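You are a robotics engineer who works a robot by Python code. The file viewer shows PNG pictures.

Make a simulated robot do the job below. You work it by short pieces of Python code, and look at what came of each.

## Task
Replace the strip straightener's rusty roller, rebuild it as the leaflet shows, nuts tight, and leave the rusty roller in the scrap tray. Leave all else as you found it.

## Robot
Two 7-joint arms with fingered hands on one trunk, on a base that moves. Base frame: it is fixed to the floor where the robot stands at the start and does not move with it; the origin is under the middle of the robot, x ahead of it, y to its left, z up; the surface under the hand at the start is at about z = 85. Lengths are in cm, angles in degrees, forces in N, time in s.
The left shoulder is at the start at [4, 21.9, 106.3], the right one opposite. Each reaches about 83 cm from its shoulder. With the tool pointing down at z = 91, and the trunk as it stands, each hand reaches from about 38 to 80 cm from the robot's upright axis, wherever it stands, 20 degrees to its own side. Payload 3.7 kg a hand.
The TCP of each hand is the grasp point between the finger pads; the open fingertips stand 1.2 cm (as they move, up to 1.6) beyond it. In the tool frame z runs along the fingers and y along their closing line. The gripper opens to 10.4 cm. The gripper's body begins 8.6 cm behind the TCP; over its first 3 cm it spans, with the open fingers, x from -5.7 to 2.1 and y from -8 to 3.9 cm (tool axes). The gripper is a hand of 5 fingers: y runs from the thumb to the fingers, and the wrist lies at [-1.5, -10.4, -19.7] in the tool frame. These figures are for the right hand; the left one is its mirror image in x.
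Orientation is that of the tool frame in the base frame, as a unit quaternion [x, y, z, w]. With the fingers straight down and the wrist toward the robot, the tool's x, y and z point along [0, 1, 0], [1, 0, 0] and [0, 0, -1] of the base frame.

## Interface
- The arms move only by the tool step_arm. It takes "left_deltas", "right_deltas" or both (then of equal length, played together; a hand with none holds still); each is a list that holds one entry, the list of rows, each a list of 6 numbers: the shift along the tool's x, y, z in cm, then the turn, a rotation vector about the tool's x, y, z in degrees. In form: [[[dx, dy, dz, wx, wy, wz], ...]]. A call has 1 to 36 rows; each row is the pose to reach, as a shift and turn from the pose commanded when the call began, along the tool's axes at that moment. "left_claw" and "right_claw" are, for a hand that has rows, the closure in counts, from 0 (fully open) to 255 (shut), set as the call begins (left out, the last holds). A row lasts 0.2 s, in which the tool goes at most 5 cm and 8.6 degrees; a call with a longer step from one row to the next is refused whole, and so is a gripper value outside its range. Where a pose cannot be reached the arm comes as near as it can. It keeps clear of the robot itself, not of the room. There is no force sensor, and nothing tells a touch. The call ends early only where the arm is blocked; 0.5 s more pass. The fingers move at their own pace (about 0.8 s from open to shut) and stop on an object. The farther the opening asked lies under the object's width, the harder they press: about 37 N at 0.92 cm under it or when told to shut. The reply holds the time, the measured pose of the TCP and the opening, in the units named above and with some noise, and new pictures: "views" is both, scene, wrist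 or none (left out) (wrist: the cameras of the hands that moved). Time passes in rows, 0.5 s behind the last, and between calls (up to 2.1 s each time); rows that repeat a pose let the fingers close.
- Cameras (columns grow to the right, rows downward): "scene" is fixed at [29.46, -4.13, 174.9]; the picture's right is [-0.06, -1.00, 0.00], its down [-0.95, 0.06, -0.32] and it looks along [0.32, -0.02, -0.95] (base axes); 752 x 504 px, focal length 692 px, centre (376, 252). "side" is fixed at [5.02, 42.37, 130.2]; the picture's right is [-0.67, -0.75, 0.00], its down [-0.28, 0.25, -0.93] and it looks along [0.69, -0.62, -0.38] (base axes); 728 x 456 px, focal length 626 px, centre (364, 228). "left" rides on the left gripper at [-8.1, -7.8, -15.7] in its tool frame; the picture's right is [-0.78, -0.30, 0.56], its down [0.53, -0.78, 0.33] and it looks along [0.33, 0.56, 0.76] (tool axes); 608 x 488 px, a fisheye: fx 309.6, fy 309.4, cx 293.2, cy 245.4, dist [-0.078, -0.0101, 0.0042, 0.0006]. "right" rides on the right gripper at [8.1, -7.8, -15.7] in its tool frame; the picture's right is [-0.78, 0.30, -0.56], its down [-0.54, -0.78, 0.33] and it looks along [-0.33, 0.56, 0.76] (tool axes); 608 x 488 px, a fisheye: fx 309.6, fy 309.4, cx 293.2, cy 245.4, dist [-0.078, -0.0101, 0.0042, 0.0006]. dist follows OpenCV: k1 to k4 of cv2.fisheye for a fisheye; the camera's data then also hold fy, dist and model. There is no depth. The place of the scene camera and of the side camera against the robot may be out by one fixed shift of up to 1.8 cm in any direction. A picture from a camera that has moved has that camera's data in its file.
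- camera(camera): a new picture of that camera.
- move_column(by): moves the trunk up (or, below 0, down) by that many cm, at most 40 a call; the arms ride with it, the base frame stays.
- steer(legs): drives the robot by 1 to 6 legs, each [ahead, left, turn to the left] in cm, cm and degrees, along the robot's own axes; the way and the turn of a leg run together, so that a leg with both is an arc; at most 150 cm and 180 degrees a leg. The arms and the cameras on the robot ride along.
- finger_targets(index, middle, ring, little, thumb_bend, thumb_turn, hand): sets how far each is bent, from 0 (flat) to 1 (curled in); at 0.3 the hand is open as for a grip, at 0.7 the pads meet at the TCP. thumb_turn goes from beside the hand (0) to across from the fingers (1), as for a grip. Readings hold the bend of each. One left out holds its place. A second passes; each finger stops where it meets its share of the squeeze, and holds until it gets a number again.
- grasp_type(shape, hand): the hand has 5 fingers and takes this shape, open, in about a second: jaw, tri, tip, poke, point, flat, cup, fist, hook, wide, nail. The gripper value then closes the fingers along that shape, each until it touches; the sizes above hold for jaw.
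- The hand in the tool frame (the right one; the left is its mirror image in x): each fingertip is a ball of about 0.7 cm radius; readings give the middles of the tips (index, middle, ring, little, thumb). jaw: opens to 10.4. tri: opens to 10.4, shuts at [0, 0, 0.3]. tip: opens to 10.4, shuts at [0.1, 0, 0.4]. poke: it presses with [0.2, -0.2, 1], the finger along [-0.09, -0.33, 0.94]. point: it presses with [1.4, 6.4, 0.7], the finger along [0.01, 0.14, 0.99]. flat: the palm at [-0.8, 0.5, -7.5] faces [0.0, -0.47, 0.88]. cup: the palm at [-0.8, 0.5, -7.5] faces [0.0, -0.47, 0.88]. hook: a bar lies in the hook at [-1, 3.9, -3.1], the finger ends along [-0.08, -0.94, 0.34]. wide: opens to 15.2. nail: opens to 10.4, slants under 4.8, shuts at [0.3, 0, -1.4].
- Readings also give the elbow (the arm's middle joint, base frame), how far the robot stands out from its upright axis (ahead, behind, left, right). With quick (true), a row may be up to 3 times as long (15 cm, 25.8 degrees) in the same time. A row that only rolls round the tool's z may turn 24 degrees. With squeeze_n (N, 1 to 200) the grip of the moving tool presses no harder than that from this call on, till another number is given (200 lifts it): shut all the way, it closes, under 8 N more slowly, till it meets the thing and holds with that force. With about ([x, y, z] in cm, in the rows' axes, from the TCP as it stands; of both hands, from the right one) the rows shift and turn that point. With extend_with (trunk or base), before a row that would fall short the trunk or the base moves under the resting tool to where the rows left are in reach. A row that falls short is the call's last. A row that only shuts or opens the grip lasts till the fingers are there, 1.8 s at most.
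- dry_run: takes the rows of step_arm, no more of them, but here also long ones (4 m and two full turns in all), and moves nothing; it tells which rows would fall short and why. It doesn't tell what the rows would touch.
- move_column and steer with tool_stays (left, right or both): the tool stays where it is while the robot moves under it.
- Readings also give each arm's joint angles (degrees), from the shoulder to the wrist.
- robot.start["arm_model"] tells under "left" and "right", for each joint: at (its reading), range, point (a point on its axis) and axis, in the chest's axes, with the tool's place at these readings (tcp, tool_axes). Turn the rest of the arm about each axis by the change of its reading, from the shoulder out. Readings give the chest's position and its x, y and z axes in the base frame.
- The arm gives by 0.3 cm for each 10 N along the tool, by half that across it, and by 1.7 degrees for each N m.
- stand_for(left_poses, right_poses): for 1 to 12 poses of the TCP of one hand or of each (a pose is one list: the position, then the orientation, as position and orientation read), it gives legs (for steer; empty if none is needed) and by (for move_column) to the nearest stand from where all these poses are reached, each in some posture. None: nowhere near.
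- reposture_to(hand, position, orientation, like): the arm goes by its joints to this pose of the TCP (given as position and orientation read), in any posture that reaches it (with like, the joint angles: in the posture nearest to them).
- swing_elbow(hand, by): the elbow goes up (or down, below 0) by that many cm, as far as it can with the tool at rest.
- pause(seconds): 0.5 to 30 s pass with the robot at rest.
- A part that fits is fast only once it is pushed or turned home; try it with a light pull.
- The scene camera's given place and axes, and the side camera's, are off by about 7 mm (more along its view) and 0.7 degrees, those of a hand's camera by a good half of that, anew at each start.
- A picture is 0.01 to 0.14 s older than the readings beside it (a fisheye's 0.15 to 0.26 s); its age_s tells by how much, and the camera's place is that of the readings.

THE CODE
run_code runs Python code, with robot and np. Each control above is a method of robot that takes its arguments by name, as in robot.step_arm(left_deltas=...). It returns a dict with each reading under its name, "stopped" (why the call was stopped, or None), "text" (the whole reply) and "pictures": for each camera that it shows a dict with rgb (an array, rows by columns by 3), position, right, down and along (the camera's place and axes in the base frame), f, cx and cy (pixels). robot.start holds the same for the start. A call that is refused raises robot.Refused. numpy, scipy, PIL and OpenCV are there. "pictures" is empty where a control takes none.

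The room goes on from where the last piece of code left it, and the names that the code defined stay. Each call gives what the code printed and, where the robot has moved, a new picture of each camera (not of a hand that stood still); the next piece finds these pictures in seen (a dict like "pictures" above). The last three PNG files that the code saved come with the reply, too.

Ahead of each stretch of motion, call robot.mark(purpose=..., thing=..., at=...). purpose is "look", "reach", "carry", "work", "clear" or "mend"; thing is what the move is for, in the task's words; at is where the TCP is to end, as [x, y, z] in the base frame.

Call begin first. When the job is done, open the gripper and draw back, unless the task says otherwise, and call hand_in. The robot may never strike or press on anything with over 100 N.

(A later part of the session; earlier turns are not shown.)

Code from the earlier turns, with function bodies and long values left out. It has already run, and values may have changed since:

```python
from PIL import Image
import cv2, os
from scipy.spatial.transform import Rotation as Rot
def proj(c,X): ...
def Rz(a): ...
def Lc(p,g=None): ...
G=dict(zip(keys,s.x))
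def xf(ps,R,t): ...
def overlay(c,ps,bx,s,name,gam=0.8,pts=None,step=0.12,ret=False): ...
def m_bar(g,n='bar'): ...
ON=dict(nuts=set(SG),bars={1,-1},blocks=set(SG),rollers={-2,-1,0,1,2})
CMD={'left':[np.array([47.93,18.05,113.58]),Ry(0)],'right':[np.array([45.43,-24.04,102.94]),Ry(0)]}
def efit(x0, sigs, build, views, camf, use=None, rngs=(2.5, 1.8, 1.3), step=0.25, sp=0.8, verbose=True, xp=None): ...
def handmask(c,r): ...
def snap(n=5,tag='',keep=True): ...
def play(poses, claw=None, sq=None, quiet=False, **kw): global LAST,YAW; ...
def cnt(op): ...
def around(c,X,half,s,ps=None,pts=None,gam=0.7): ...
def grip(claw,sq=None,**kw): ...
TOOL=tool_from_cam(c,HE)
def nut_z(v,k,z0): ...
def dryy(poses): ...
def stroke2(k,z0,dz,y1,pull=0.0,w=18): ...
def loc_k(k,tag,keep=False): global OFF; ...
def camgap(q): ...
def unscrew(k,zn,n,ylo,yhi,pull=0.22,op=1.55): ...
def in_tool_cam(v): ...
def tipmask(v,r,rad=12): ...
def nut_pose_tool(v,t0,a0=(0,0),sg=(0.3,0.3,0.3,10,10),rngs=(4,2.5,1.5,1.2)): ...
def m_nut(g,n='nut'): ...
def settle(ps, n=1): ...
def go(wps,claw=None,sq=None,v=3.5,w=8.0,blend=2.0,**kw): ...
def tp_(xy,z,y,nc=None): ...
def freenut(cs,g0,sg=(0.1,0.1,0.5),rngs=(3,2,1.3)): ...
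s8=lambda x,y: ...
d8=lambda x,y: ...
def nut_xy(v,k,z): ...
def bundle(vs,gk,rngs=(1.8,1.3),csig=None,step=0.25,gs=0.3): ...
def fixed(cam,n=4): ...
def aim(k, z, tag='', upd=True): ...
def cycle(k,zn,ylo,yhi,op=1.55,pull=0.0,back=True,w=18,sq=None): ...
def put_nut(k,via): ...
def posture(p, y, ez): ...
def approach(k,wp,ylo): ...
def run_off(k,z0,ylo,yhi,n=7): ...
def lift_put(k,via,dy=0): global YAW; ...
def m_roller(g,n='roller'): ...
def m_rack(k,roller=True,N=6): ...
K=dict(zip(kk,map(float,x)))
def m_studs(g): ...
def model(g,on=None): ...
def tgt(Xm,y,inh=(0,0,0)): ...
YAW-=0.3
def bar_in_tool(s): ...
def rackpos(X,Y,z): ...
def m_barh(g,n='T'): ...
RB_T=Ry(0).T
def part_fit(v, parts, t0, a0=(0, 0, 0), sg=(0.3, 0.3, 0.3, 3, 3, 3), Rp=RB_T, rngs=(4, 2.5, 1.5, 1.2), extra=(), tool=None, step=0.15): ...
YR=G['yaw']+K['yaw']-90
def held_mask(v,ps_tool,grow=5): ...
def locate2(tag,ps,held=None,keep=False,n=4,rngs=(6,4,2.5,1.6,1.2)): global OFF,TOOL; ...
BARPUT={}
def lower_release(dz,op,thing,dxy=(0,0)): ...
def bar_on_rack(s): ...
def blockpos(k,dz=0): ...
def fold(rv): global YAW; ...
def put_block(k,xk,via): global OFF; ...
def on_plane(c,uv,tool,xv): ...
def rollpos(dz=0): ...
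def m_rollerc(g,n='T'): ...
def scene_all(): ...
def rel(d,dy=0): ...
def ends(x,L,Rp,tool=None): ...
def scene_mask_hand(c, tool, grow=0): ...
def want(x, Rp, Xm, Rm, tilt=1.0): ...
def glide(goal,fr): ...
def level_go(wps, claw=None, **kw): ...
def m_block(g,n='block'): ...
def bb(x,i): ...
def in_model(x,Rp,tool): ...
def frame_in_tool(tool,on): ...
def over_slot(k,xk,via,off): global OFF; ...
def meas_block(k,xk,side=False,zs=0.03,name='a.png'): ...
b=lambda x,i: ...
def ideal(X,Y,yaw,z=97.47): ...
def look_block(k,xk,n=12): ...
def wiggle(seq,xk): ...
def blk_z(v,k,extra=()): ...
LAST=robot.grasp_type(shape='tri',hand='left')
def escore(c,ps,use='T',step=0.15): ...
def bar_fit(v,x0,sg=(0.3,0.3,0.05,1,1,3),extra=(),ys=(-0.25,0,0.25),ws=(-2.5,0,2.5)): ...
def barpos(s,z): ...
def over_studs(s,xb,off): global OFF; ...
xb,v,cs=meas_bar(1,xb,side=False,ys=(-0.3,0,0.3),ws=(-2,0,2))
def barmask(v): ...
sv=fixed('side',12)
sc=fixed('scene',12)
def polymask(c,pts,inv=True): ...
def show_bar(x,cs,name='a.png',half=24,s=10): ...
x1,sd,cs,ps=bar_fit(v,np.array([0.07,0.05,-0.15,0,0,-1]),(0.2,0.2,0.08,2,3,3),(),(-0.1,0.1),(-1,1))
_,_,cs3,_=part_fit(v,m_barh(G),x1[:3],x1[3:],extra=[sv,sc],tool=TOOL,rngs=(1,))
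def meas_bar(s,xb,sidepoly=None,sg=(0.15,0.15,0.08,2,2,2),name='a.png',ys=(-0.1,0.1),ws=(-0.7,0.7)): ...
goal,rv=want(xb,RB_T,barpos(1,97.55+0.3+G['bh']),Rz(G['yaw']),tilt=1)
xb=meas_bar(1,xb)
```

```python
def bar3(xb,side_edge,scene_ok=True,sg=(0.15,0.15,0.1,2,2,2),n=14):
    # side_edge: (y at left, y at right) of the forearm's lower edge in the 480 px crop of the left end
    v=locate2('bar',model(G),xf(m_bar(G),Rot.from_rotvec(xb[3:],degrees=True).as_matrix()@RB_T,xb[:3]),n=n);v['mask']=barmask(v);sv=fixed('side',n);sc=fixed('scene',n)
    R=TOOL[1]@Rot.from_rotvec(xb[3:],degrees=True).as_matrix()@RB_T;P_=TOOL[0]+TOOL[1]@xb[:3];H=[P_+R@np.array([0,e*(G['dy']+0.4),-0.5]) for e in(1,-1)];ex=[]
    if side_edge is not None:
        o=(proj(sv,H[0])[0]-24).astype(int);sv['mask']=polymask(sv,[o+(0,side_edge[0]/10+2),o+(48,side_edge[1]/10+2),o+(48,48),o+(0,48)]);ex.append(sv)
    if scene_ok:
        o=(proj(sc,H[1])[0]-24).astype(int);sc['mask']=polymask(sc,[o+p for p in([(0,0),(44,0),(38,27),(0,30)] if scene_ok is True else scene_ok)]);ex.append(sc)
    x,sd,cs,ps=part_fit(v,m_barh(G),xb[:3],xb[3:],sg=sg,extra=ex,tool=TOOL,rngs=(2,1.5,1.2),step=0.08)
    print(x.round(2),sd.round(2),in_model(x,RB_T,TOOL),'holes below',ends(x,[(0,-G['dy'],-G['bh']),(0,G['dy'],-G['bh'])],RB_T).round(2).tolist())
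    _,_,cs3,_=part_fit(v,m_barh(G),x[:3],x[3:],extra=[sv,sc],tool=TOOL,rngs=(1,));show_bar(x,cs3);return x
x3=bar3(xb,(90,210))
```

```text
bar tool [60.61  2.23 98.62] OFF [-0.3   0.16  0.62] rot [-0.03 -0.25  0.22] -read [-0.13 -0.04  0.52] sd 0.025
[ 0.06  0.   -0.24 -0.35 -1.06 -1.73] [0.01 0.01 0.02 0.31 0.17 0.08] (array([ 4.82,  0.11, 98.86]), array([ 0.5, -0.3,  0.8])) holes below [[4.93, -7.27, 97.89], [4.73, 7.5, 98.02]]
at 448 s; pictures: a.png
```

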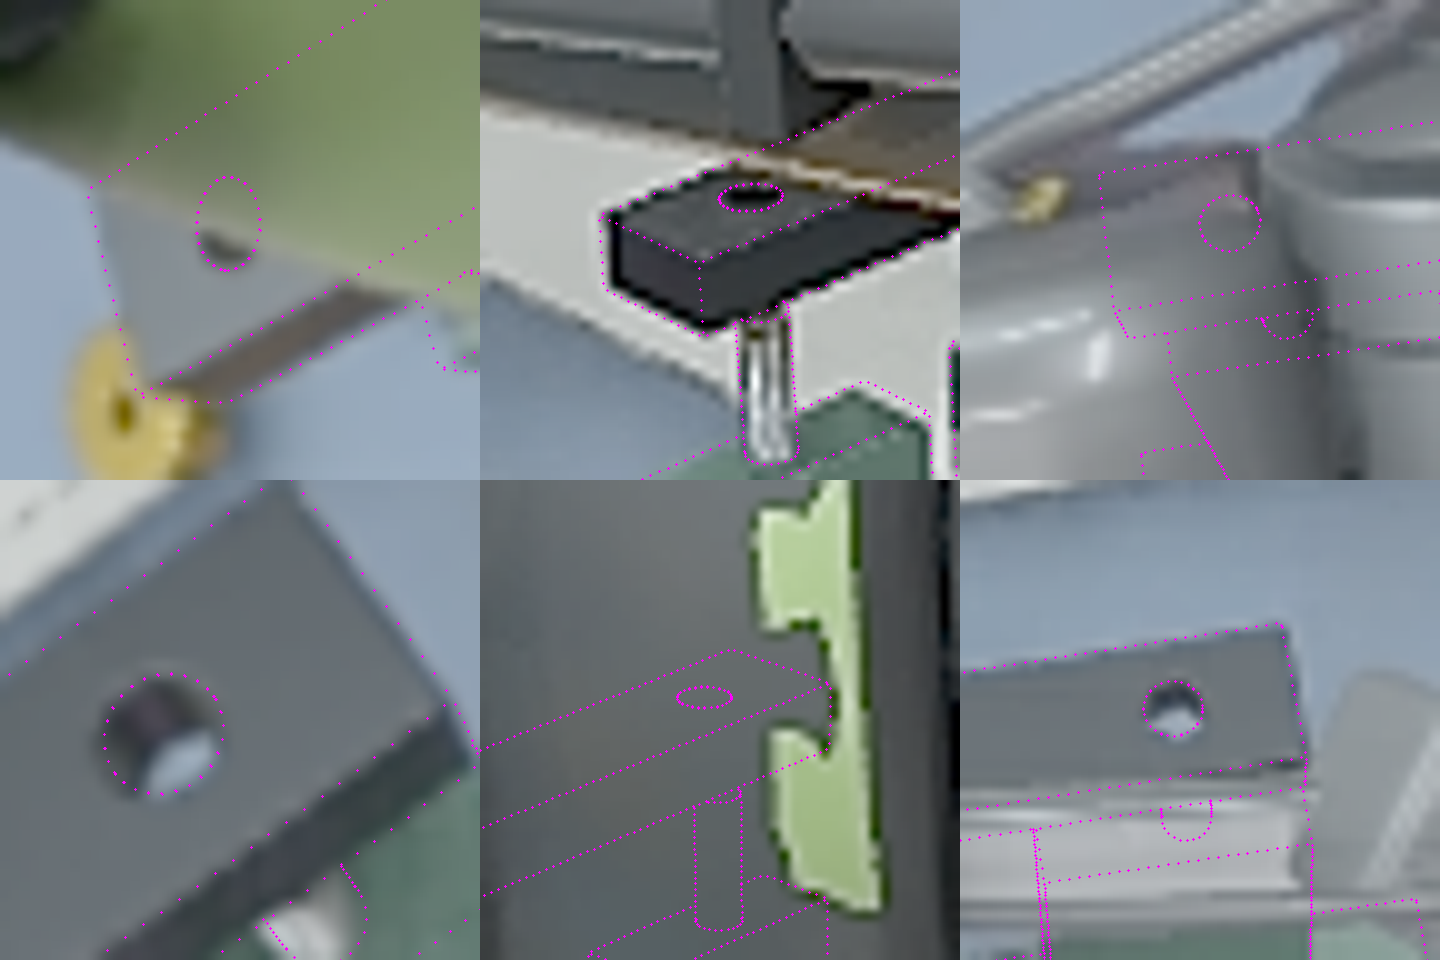

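```python
xb=x3
r=wiggle([(0,-0.06,-0.08,-0.35),(0,-0.11,-0.18,-0.65),(0,-0.12,-0.24,-0.7),(0,-0.12,-0.25,-0.7)],xb)
x3=bar3(xb,(90,210))
```

```text
t 449.3 stop None pos [60.75, 2.1, 97.9] err [-0.17  0.14  0.16] rot [ 0.24 -0.15  0.43] yaw 3.9 open 1.38
bar tool [60.62  2.13 98.42] OFF [-0.29  0.17  0.68] rot [-0.03 -0.1   0.36] -read [-0.13  0.03  0.52] sd 0.024
[ 0.08 -0.01 -0.23 -0.47 -1.48 -1.55] [0.01 0.01 0.02 0.33 0.16 0.09] (array([4.820e+00, 2.000e-02, 9.866e+01]), array([ 0.1, -0.2,  0. ])) holes below [[4.83, -7.36, 97.73], [4.82, 7.4, 97.77]]
at 449 s; pictures: scene, side, a.png
```

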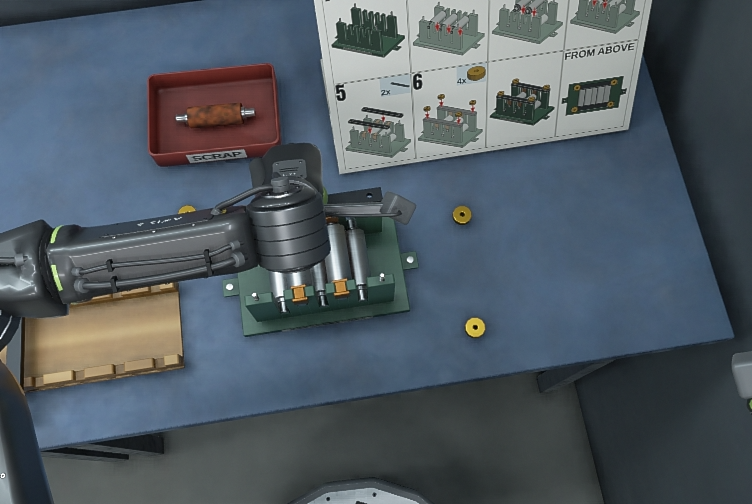

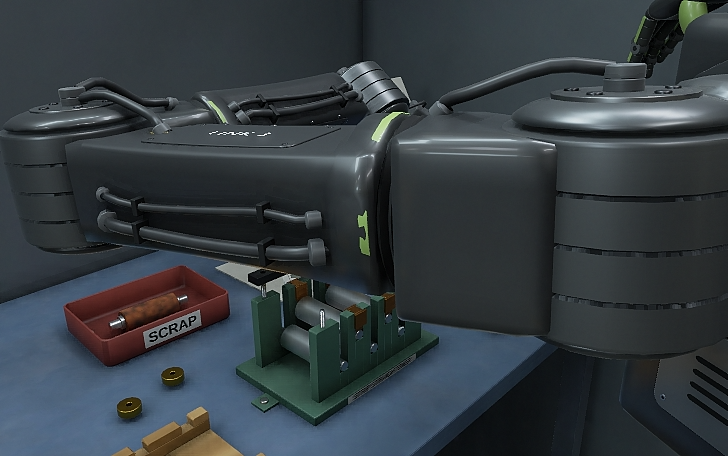

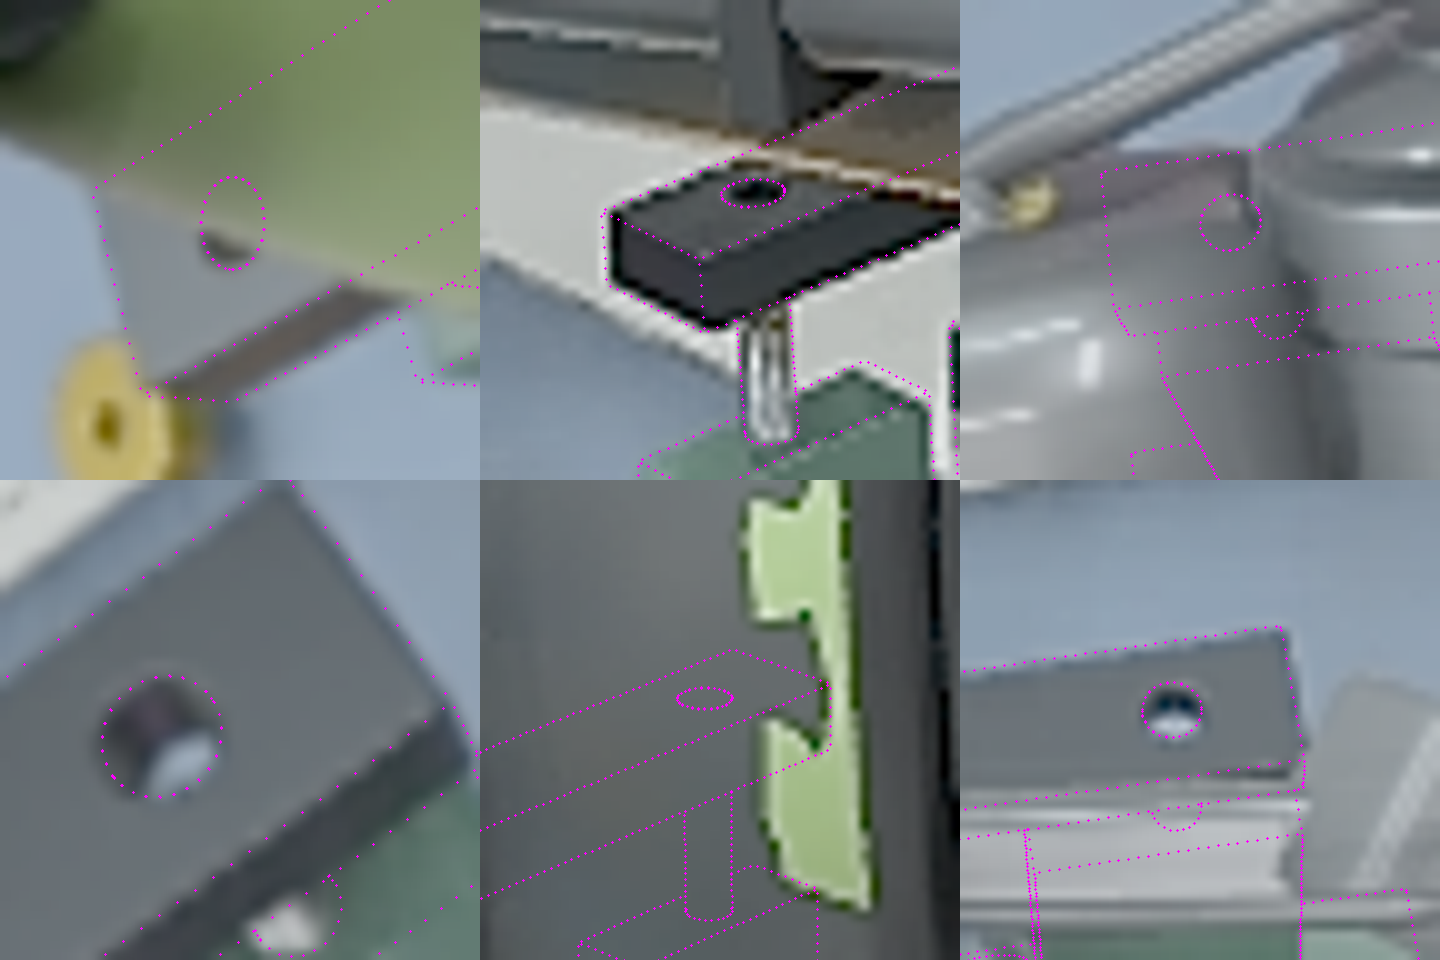

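```python
xb=x3
r=wiggle([(0,0,-0.12,0),(0,-0.01,-0.26,0),(0,-0.01,-0.4,0),(0,-0.01,-0.55,0),(0,-0.01,-0.68,0),(0,-0.01,-0.7,0)],xb)
x3=bar3(xb,(90,210))
```

```text
t 450.9 stop None pos [60.82, 2.09, 97.19] err [-0.1   0.14  0.15] rot [ 0.17 -0.23  0.27] yaw 3.9 open 1.38
bar tool [60.69  2.08 97.63] OFF [-0.23  0.14  0.58] rot [-0.08  0.01  0.31] -read [-0.13 -0.01  0.44] sd 0.023
[ 0.08 -0.01 -0.24 -0.33 -1.51 -1.49] [0.01 0.01 0.02 0.32 0.16 0.08] (array([ 4.880e+00, -3.000e-02,  9.787e+01]), array([ 0. ,  0. , -0.1])) holes below [[4.88, -7.41, 96.96], [4.89, 7.35, 96.97]]
at 451 s; pictures: scene, left, side, a.png
```

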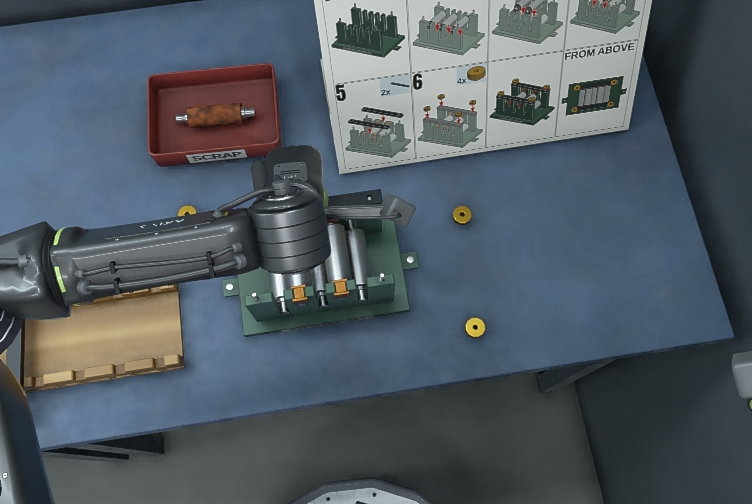

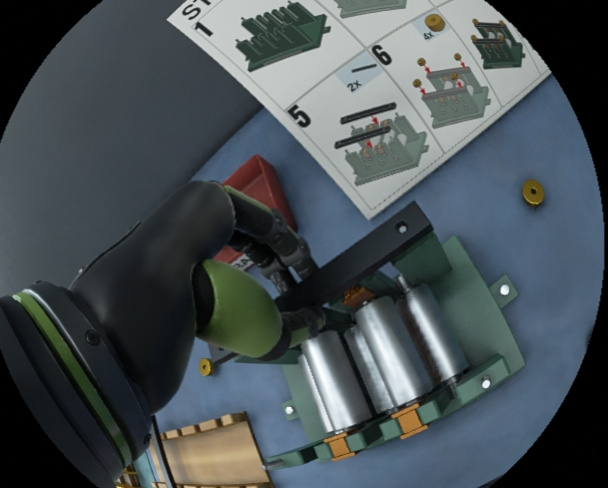

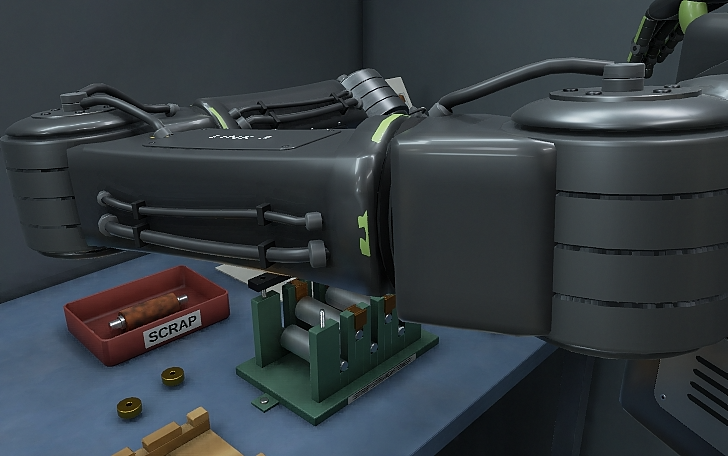

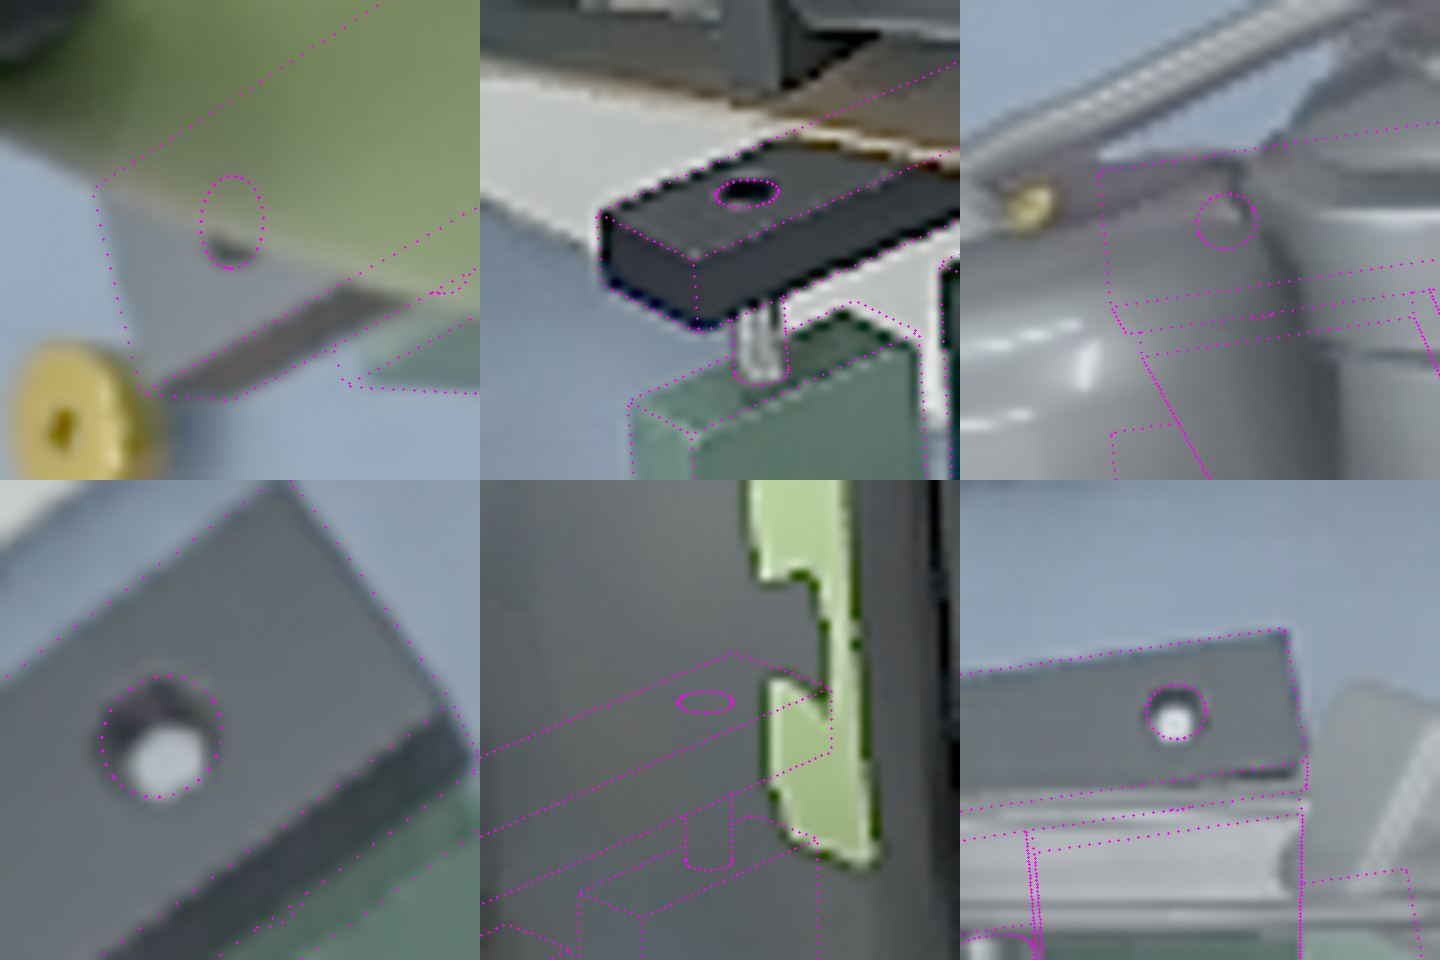

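```python
xb=x3
r=wiggle([(-0.02,0.01,-0.2,0),(-0.04,0.02,-0.55,0),(-0.04,0.02,-0.9,0),(-0.04,0.02,-1.18,0),(-0.04,0.02,-1.33,0),(-0.04,0.02,-1.36,0)],xb)
x3=bar3(xb,(50,170))
```

```text
t 452.3 stop None pos [60.73, 2.24, 95.76] err [-0.15  0.28  0.08] rot [ 0.17 -0.23  0.43] yaw 3.9 open 1.37
bar tool [60.54  2.14 96.35] OFF [-0.33  0.18  0.67] rot [-0.06 -0.08  0.34] -read [-0.19 -0.1   0.59] sd 0.022
[ 0.04  0.04 -0.19 -0.3  -1.68 -1.58] [0.   0.01 0.02 0.31 0.15 0.08] (array([4.790e+00, 1.000e-02, 9.654e+01]), array([-0.1, -0.1,  0.1])) holes below [[4.8, -7.38, 95.65], [4.79, 7.39, 95.62]]
at 452 s; pictures: scene, left, side, a.png
```

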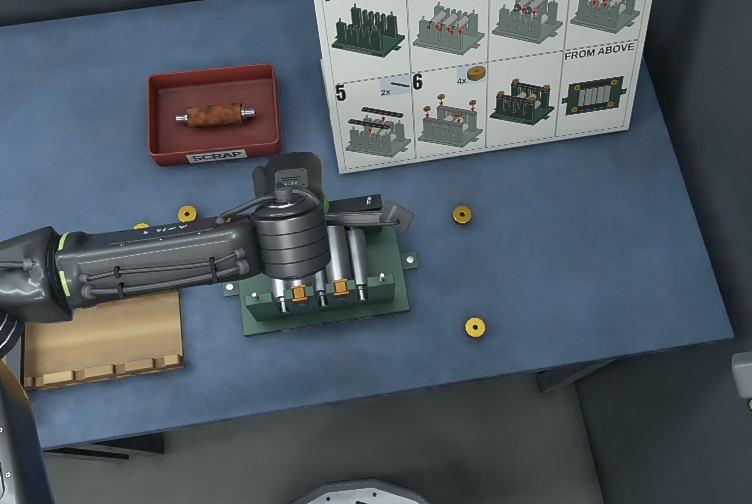

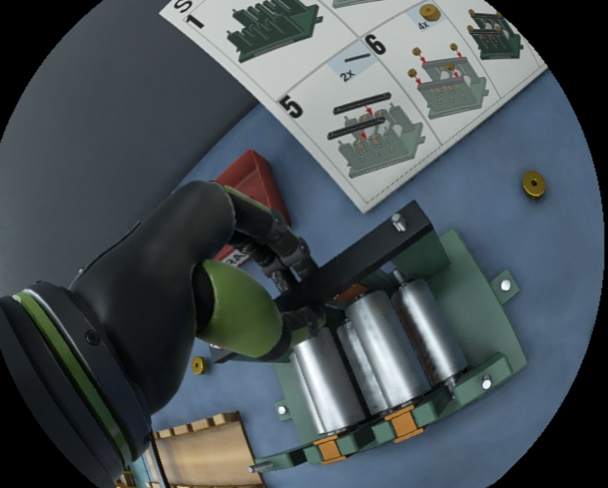

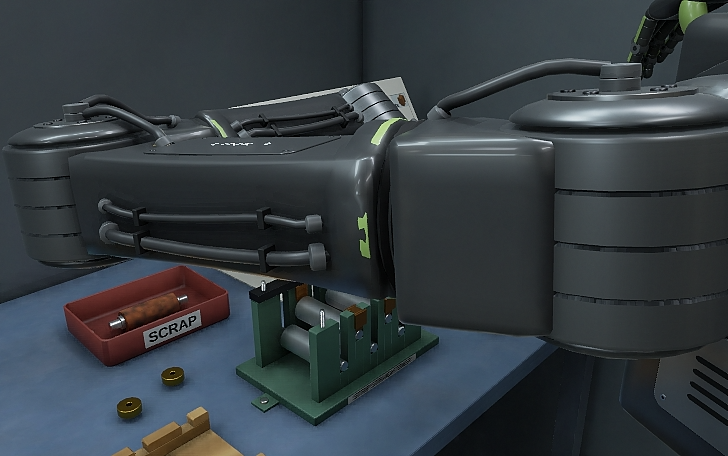

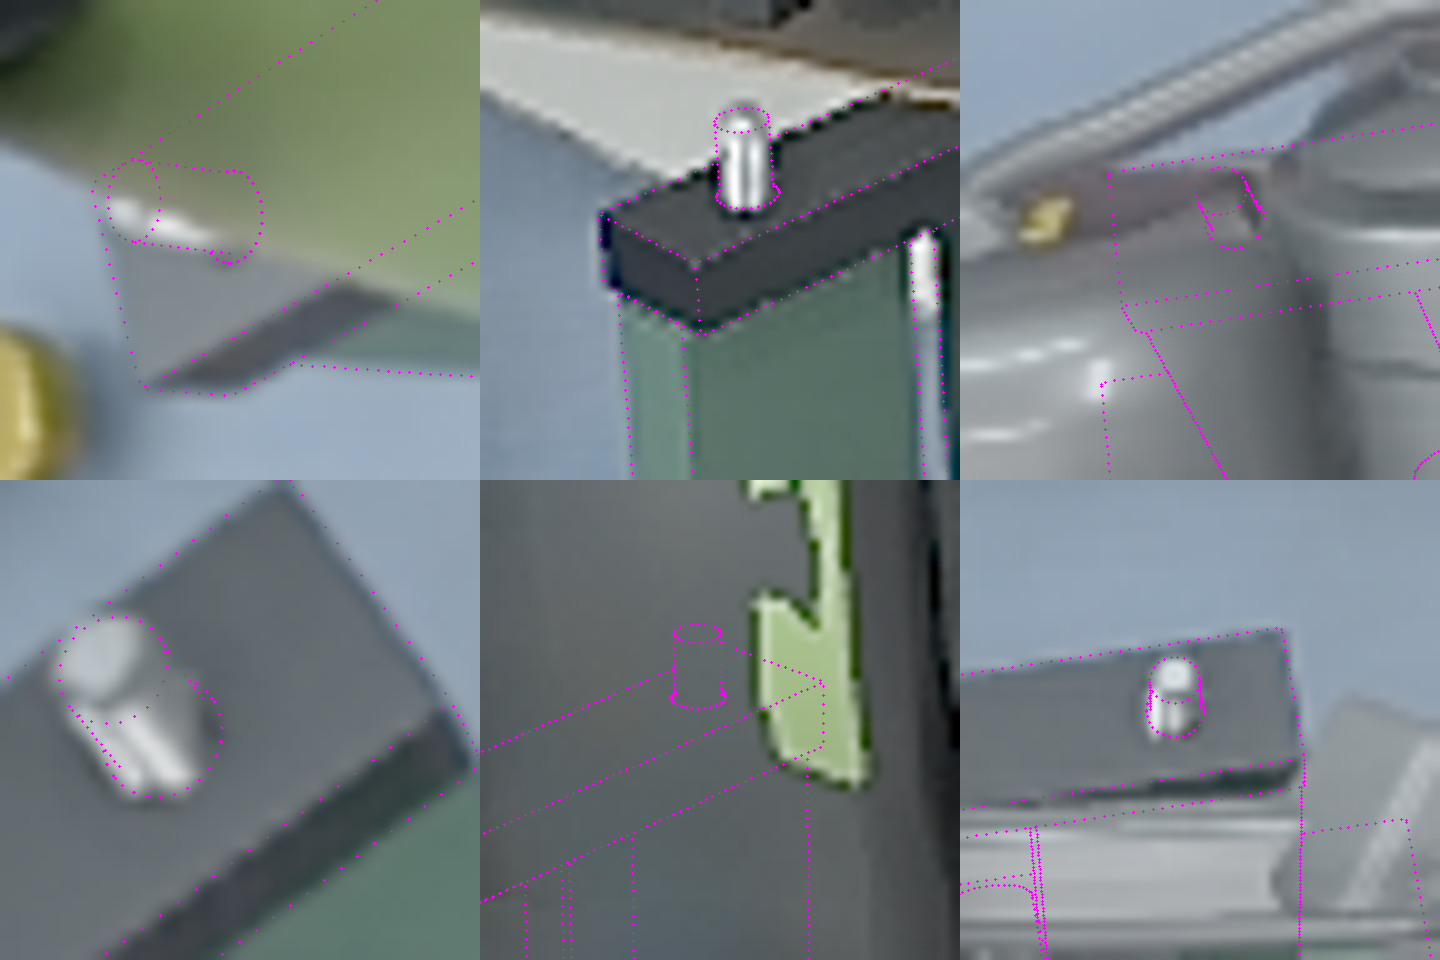

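```python
robot.mark(purpose='clear',thing='far bar',at=[float(a) for a in CMD['left'][0]+[0,0,5]])
r=grip(cnt(3.6));ON['bars']=set(ON['bars'])|{1}
p0=CMD['left'][0].copy();B=BARPUT[-1];OFF=np.array([0.02,-0.55,0.8]);Xb=B['pos'].copy();yb=YR-B['inh'][5]
robot.mark(purpose='reach',thing='near bar',at=[float(a) for a in Xb-OFF-[0,0,0.15]])
wp=[(p0+[0,0,4.8],YAW),(np.array([56,17,100.5]),-30),tgt(Xb+[0,-2,6.5],yb+5),tgt(Xb+[0,0,2.2],yb,[0,-0.05,0])]
print(dryy(wp))
r=level_go(wp,v=4,w=8.3,blend=2.0)
v=locate2('hovNB2',model(G)+m_rack(K,roller=False),held=None,n=8)
t0=(Xb-TOOL[0])@TOOL[1];v['mask']=handmask(v,LAST)
xh,s,cs,ps=bar_fit(v,np.r_[t0,0,0,0],sg=(0.3,0.3,0.05,0.5,0.5,3),ws=(-1,1));print(t0.round(2))
overlay(cs[0],ps+xf(m_rack(K,roller=False),TOOL[1].T,-TOOL[1].T@TOOL[0]),(130,130,530,450),3,'a.png')
```

```text
t 453.8 stop None pos [60.73, 2.2, 95.79] err [-0.15  0.24  0.11] rot [ 0.24 -0.15  0.27] yaw 3.9 open 3.48
   tips [[-0.84, 2.48, 0.44], [0.7, 2.54, 0.38], [0.06, -2.6, 0.3]]
every row is in reach
t 458.1 stop None pos [47.99, 39.91, 91.18] err [-0.21  0.09  0.27] rot [-0.11 -0.12 -0.1 ] yaw -86.1 open 3.49
hovNB2 tool [48.27 39.42 91.78] OFF [ 0.06 -0.4   0.88] rot [-0.21 -0.19 -0.15] -read [ 0.28 -0.49  0.6 ] sd 0.027
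bar [-0.06  0.1   2.26 -0.16 -0.18 -0.73] sd [0.01 0.02 0.04 0.38 0.44 0.2 ] score 2.05
[-0.06  0.09  2.28]
at 458 s; pictures: scene, left, side, a.png
```

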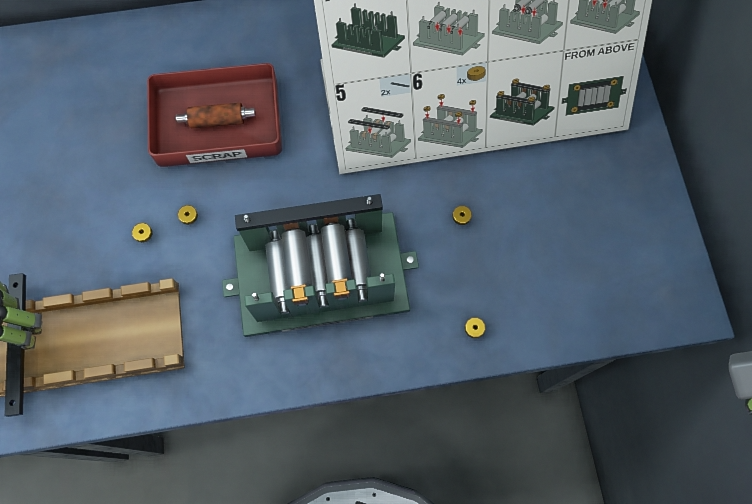

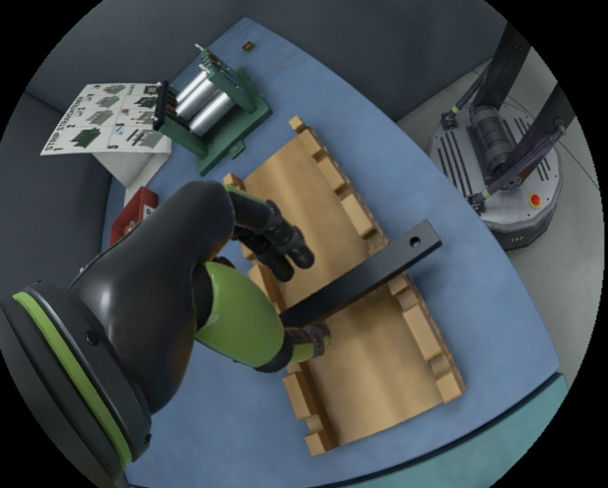

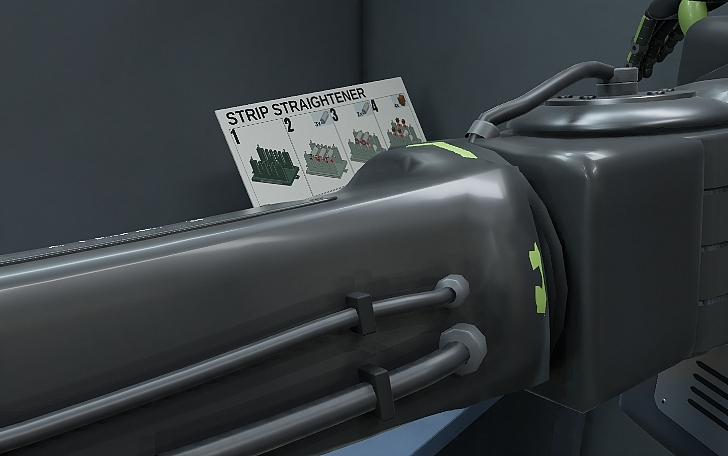

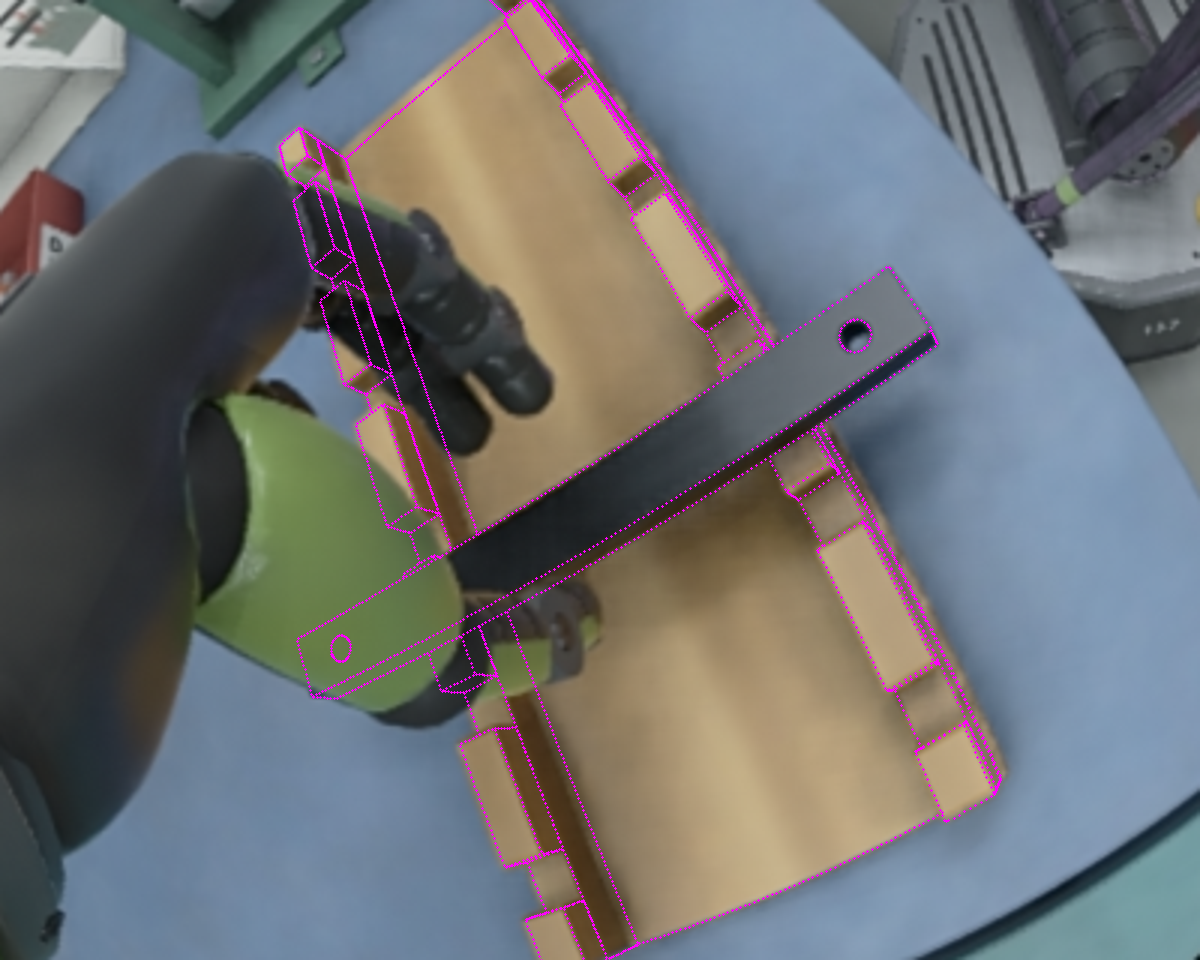

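```python
PBAR=np.array([-0.02,-0.03,-0.17])
r=go([rel(xh[:3]-PBAR,-xh[5]*0.5)],v=1.2)
r=grip(cnt(1.1))
v=snap(8,'gripNB2',False);v['mask']=barmask(v)
xb,s,cs,ps=bar_fit(v,np.r_[PBAR,0,0,0],sg=(0.3,0.3,0.05,0.5,0.5,3))
overlay(cs[0],ps,(130,130,530,450),3,'a.png')
```

```text
t 459.4 stop None pos [47.98, 39.7, 88.58] err [-0.19  0.01  0.11] rot [ 0.   -0.11  0.22] yaw -85.7 open 3.49
t 460.7 stop None pos [47.99, 39.68, 88.57] err [-0.18 -0.01  0.1 ] rot [ 0.   -0.11  0.34] yaw -85.7 open 1.4
   tips [[-0.8, 1.35, 0.27], [0.58, 1.38, 0.26], [-0.1, -1.31, 0.19]]
bar [-0.08  0.19 -0.25  0.01  0.06 -0.46] sd [0.01 0.02 0.03 0.36 0.23 0.12] score 2.08
at 461 s; pictures: scene, left, side, a.png
```

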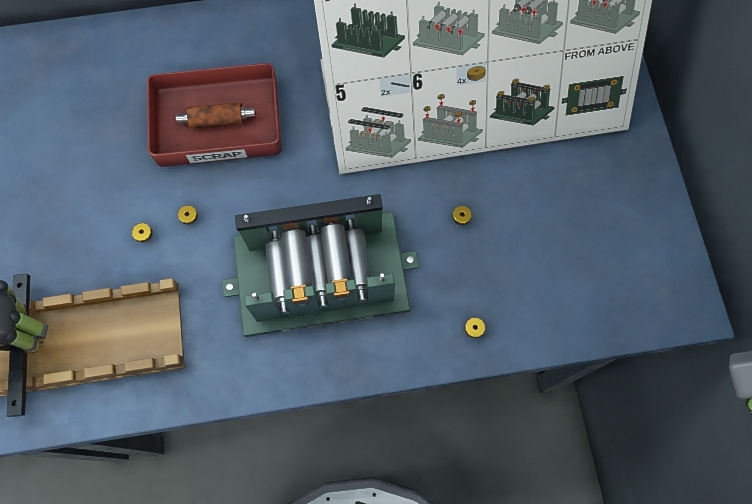

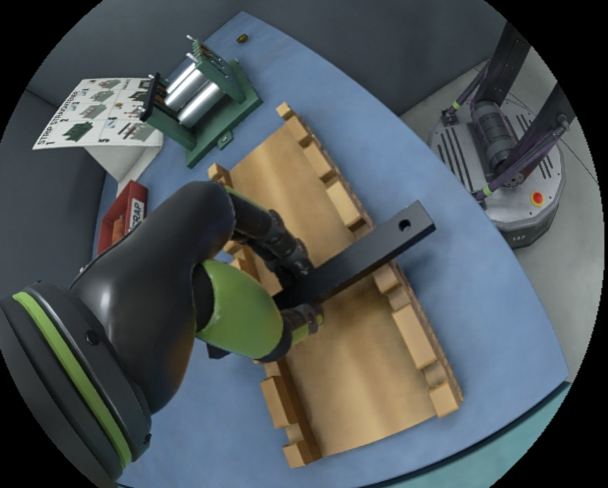

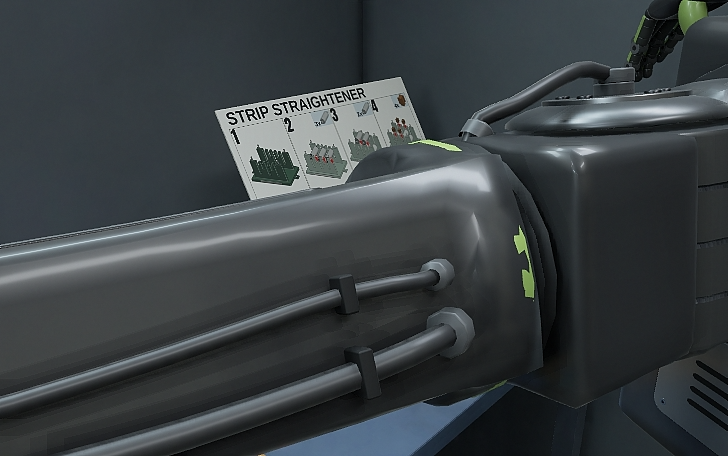

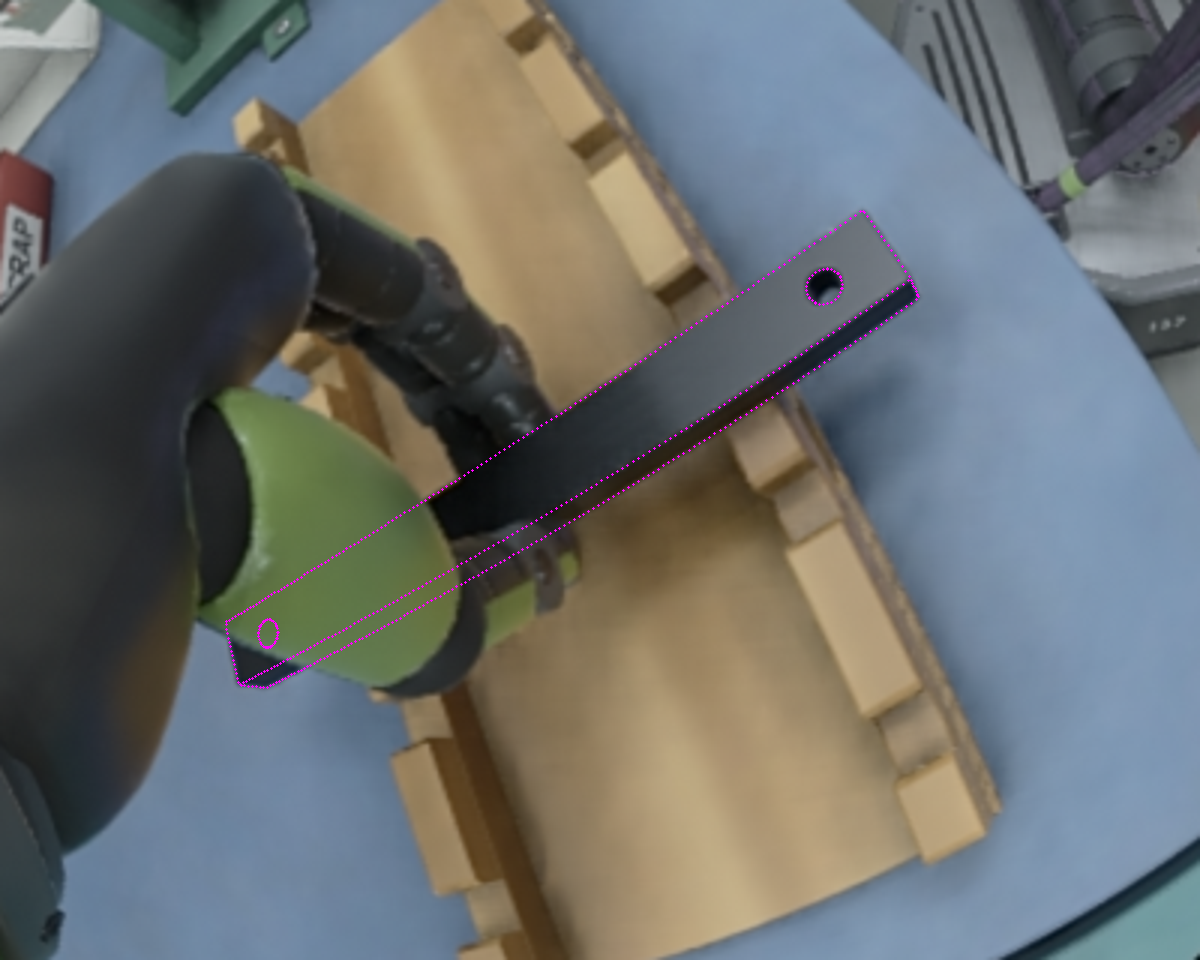

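```python
xb=np.array([-0.07,0.08,-0.23,0,0,-0.3])
over_studs(-1,xb,[-0.15,0.05,0.55])
xb=meas_bar(-1,xb,ys=(-0.2,0,0.2),ws=(-1.5,0,1.5),sg=(0.2,0.2,0.08,2,3,3))
```

```text
t 466.2 stop None pos [50.87, 1.36, 98.88] err [-0.22  0.13  0.16] rot [0.32 0.18 0.16] yaw 5.4 open 1.52
[44.85, 30.81, 117.06] [[-0.78, 1.4, 0.41], [0.87, 1.39, 0.31], [2.5, -0.41, -6.7], [3.72, -0.54, -7.05], [-0.07, -1.33, 0.19]]
bar tool [50.98  1.29 99.42] OFF [-0.11  0.06  0.7 ] rot [0.09 0.64 0.16] -read [ 0.11 -0.07  0.54] sd 0.044
bar [ 0.09  0.09 -0.24  1.01 -0.67 -1.64] sd [0.01 0.02 0.04 0.52 0.28 0.15] score 2.12
  model (array([-4.76,  0.17, 99.66]), array([-0.5,  1.6,  1.5])) holes below [[-4.59, -7.22, 98.81], [-4.98, 7.54, 98.69]]
at 466 s; pictures: scene, left, side, a.png
```

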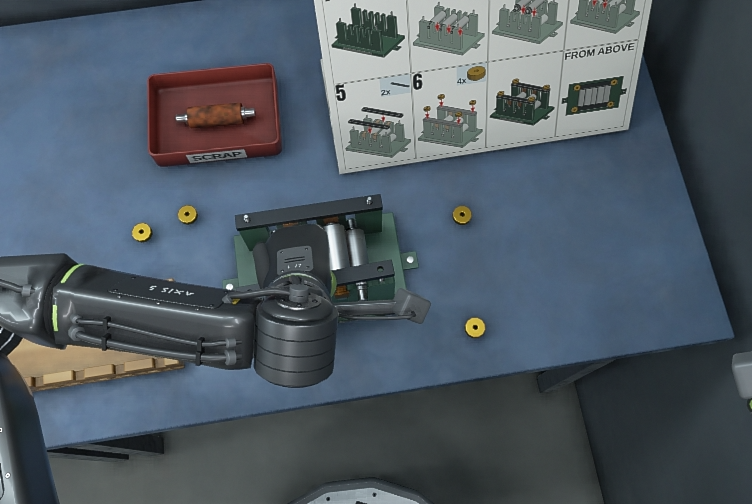

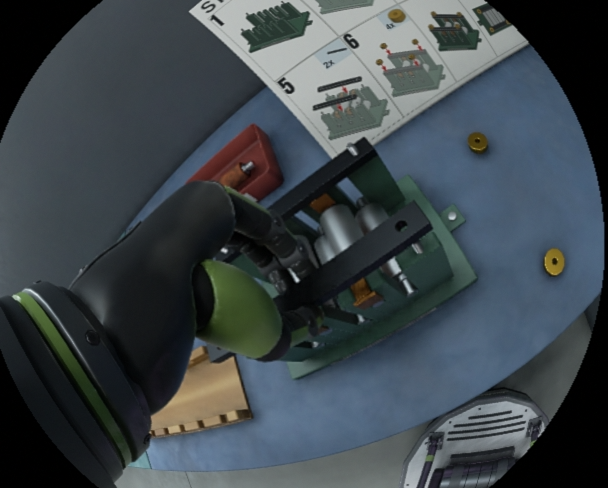

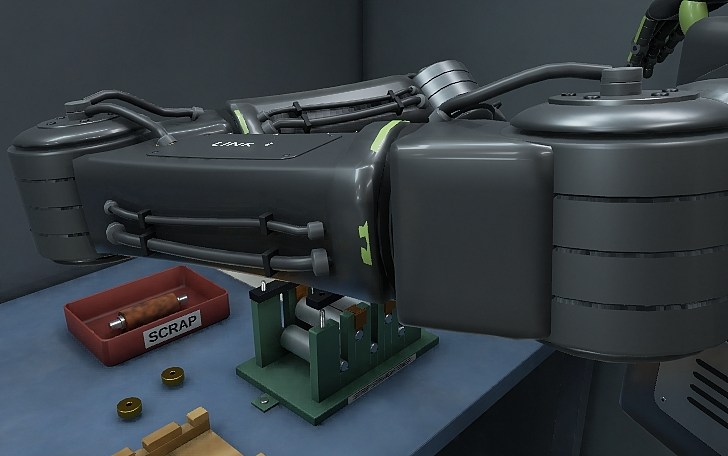

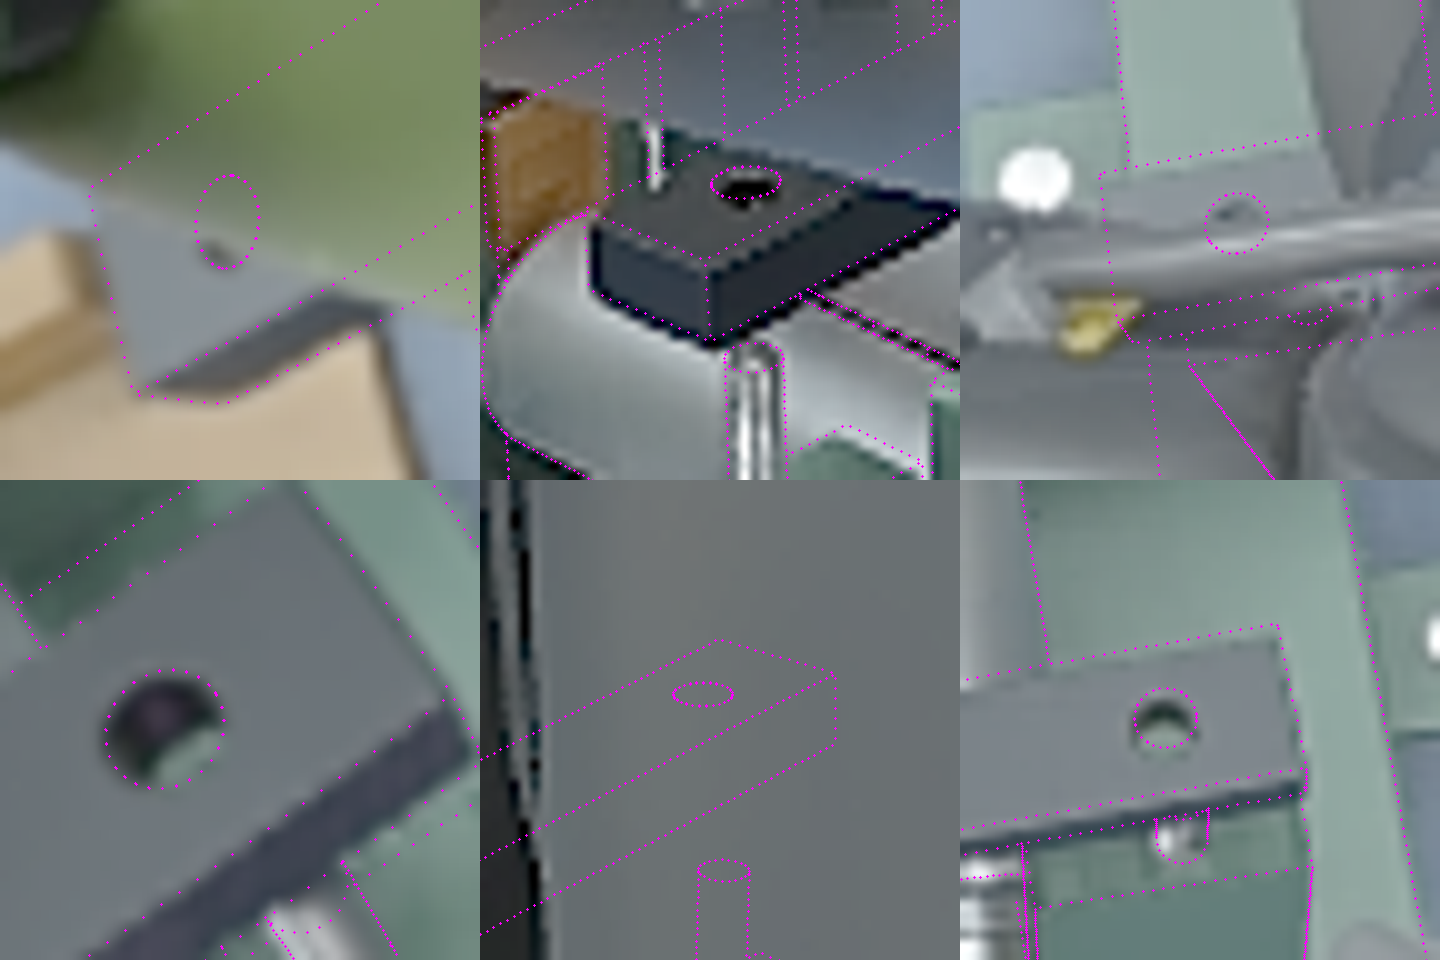

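```python
def bar_fixed(xb,side_edge,left_poly=None,right_poly=None,n=14,sg=(0.2,0.2,0.1,0.4,1.5,1.0)):
    sv=fixed('side',n);sc=fixed('scene',n)
    R=TOOL[1]@Rot.from_rotvec(xb[3:],degrees=True).as_matrix()@RB_T;P_=TOOL[0]+TOOL[1]@xb[:3];H=[P_+R@np.array([0,e*(G['dy']+0.4),-0.5]) for e in(1,-1)]
    o=(proj(sv,H[0])[0]-24).astype(int);sv['mask']=polymask(sv,[o+(0,side_edge[0]/10+2),o+(48,side_edge[1]/10+2),o+(48,48),o+(0,48)])
    o=(proj(sc,H[1])[0]-24).astype(int);m=polymask(sc,[o+p for p in(right_poly or[(-10,0),(48,0),(48,40),(-10,44)])])
    if left_poly: o=(proj(sc,H[0])[0]-24).astype(int);m&=polymask(sc,[o+p for p in left_poly])
    sc['mask']=m;cs=[sv,sc];Rg=Rz(G['yaw']);pose=lambda x:(Rg@Rot.from_rotvec(x[3:],degrees=True).as_matrix()@Rg.T@R,P_+Rg@x[:3])
    b=lambda x,i:xf(m_barh(G),*pose(x))
    x,s=efit(np.zeros(6),sg,b,cs,lambda x,i:cs[i],rngs=(2.5,1.8,1.2,1.0),step=0.08,verbose=False,sp=0.6)
    R2,P2=pose(x);print('shift',x.round(2),'sd',s.round(2),'centre',Lc(P2).round(2),'rot',Rot.from_matrix(Rg.T@R2).as_rotvec(degrees=True).round(2),'holes',[Lc(P2+R2@np.array([0,e*G['dy'],-G['bh']])).round(2).tolist() for e in(-1,1)])
    ps=model(G)+b(x,0);Image.fromarray(np.hstack([np.vstack([around(c,h,24,10,ps,gam=0.5) for h in H]) for c in cs])).save('a.png')
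    return np.r_[(P2-TOOL[0])@TOOL[1],Rot.from_matrix(TOOL[1].T@R2@RB_T.T).as_rotvec(degrees=True)]
xf_=bar_fixed(xb,(85,205),[(8,8),(33,8),(35,20),(8,20)]);print(xf_.round(2))
```

```text
shift [-0.09  0.01 -0.09 -0.2  -0.52 -0.15] sd [0.01 0.01 0.04 0.28 0.54 0.09] centre [-4.85  0.18 99.57] rot [-0.72  1.11  1.35] holes [[-4.69, -7.22, 98.75], [-5.04, 7.55, 98.57]]
[ 0.1   0.   -0.15  0.49 -0.88 -1.48]
at 466 s; pictures: a.png
```

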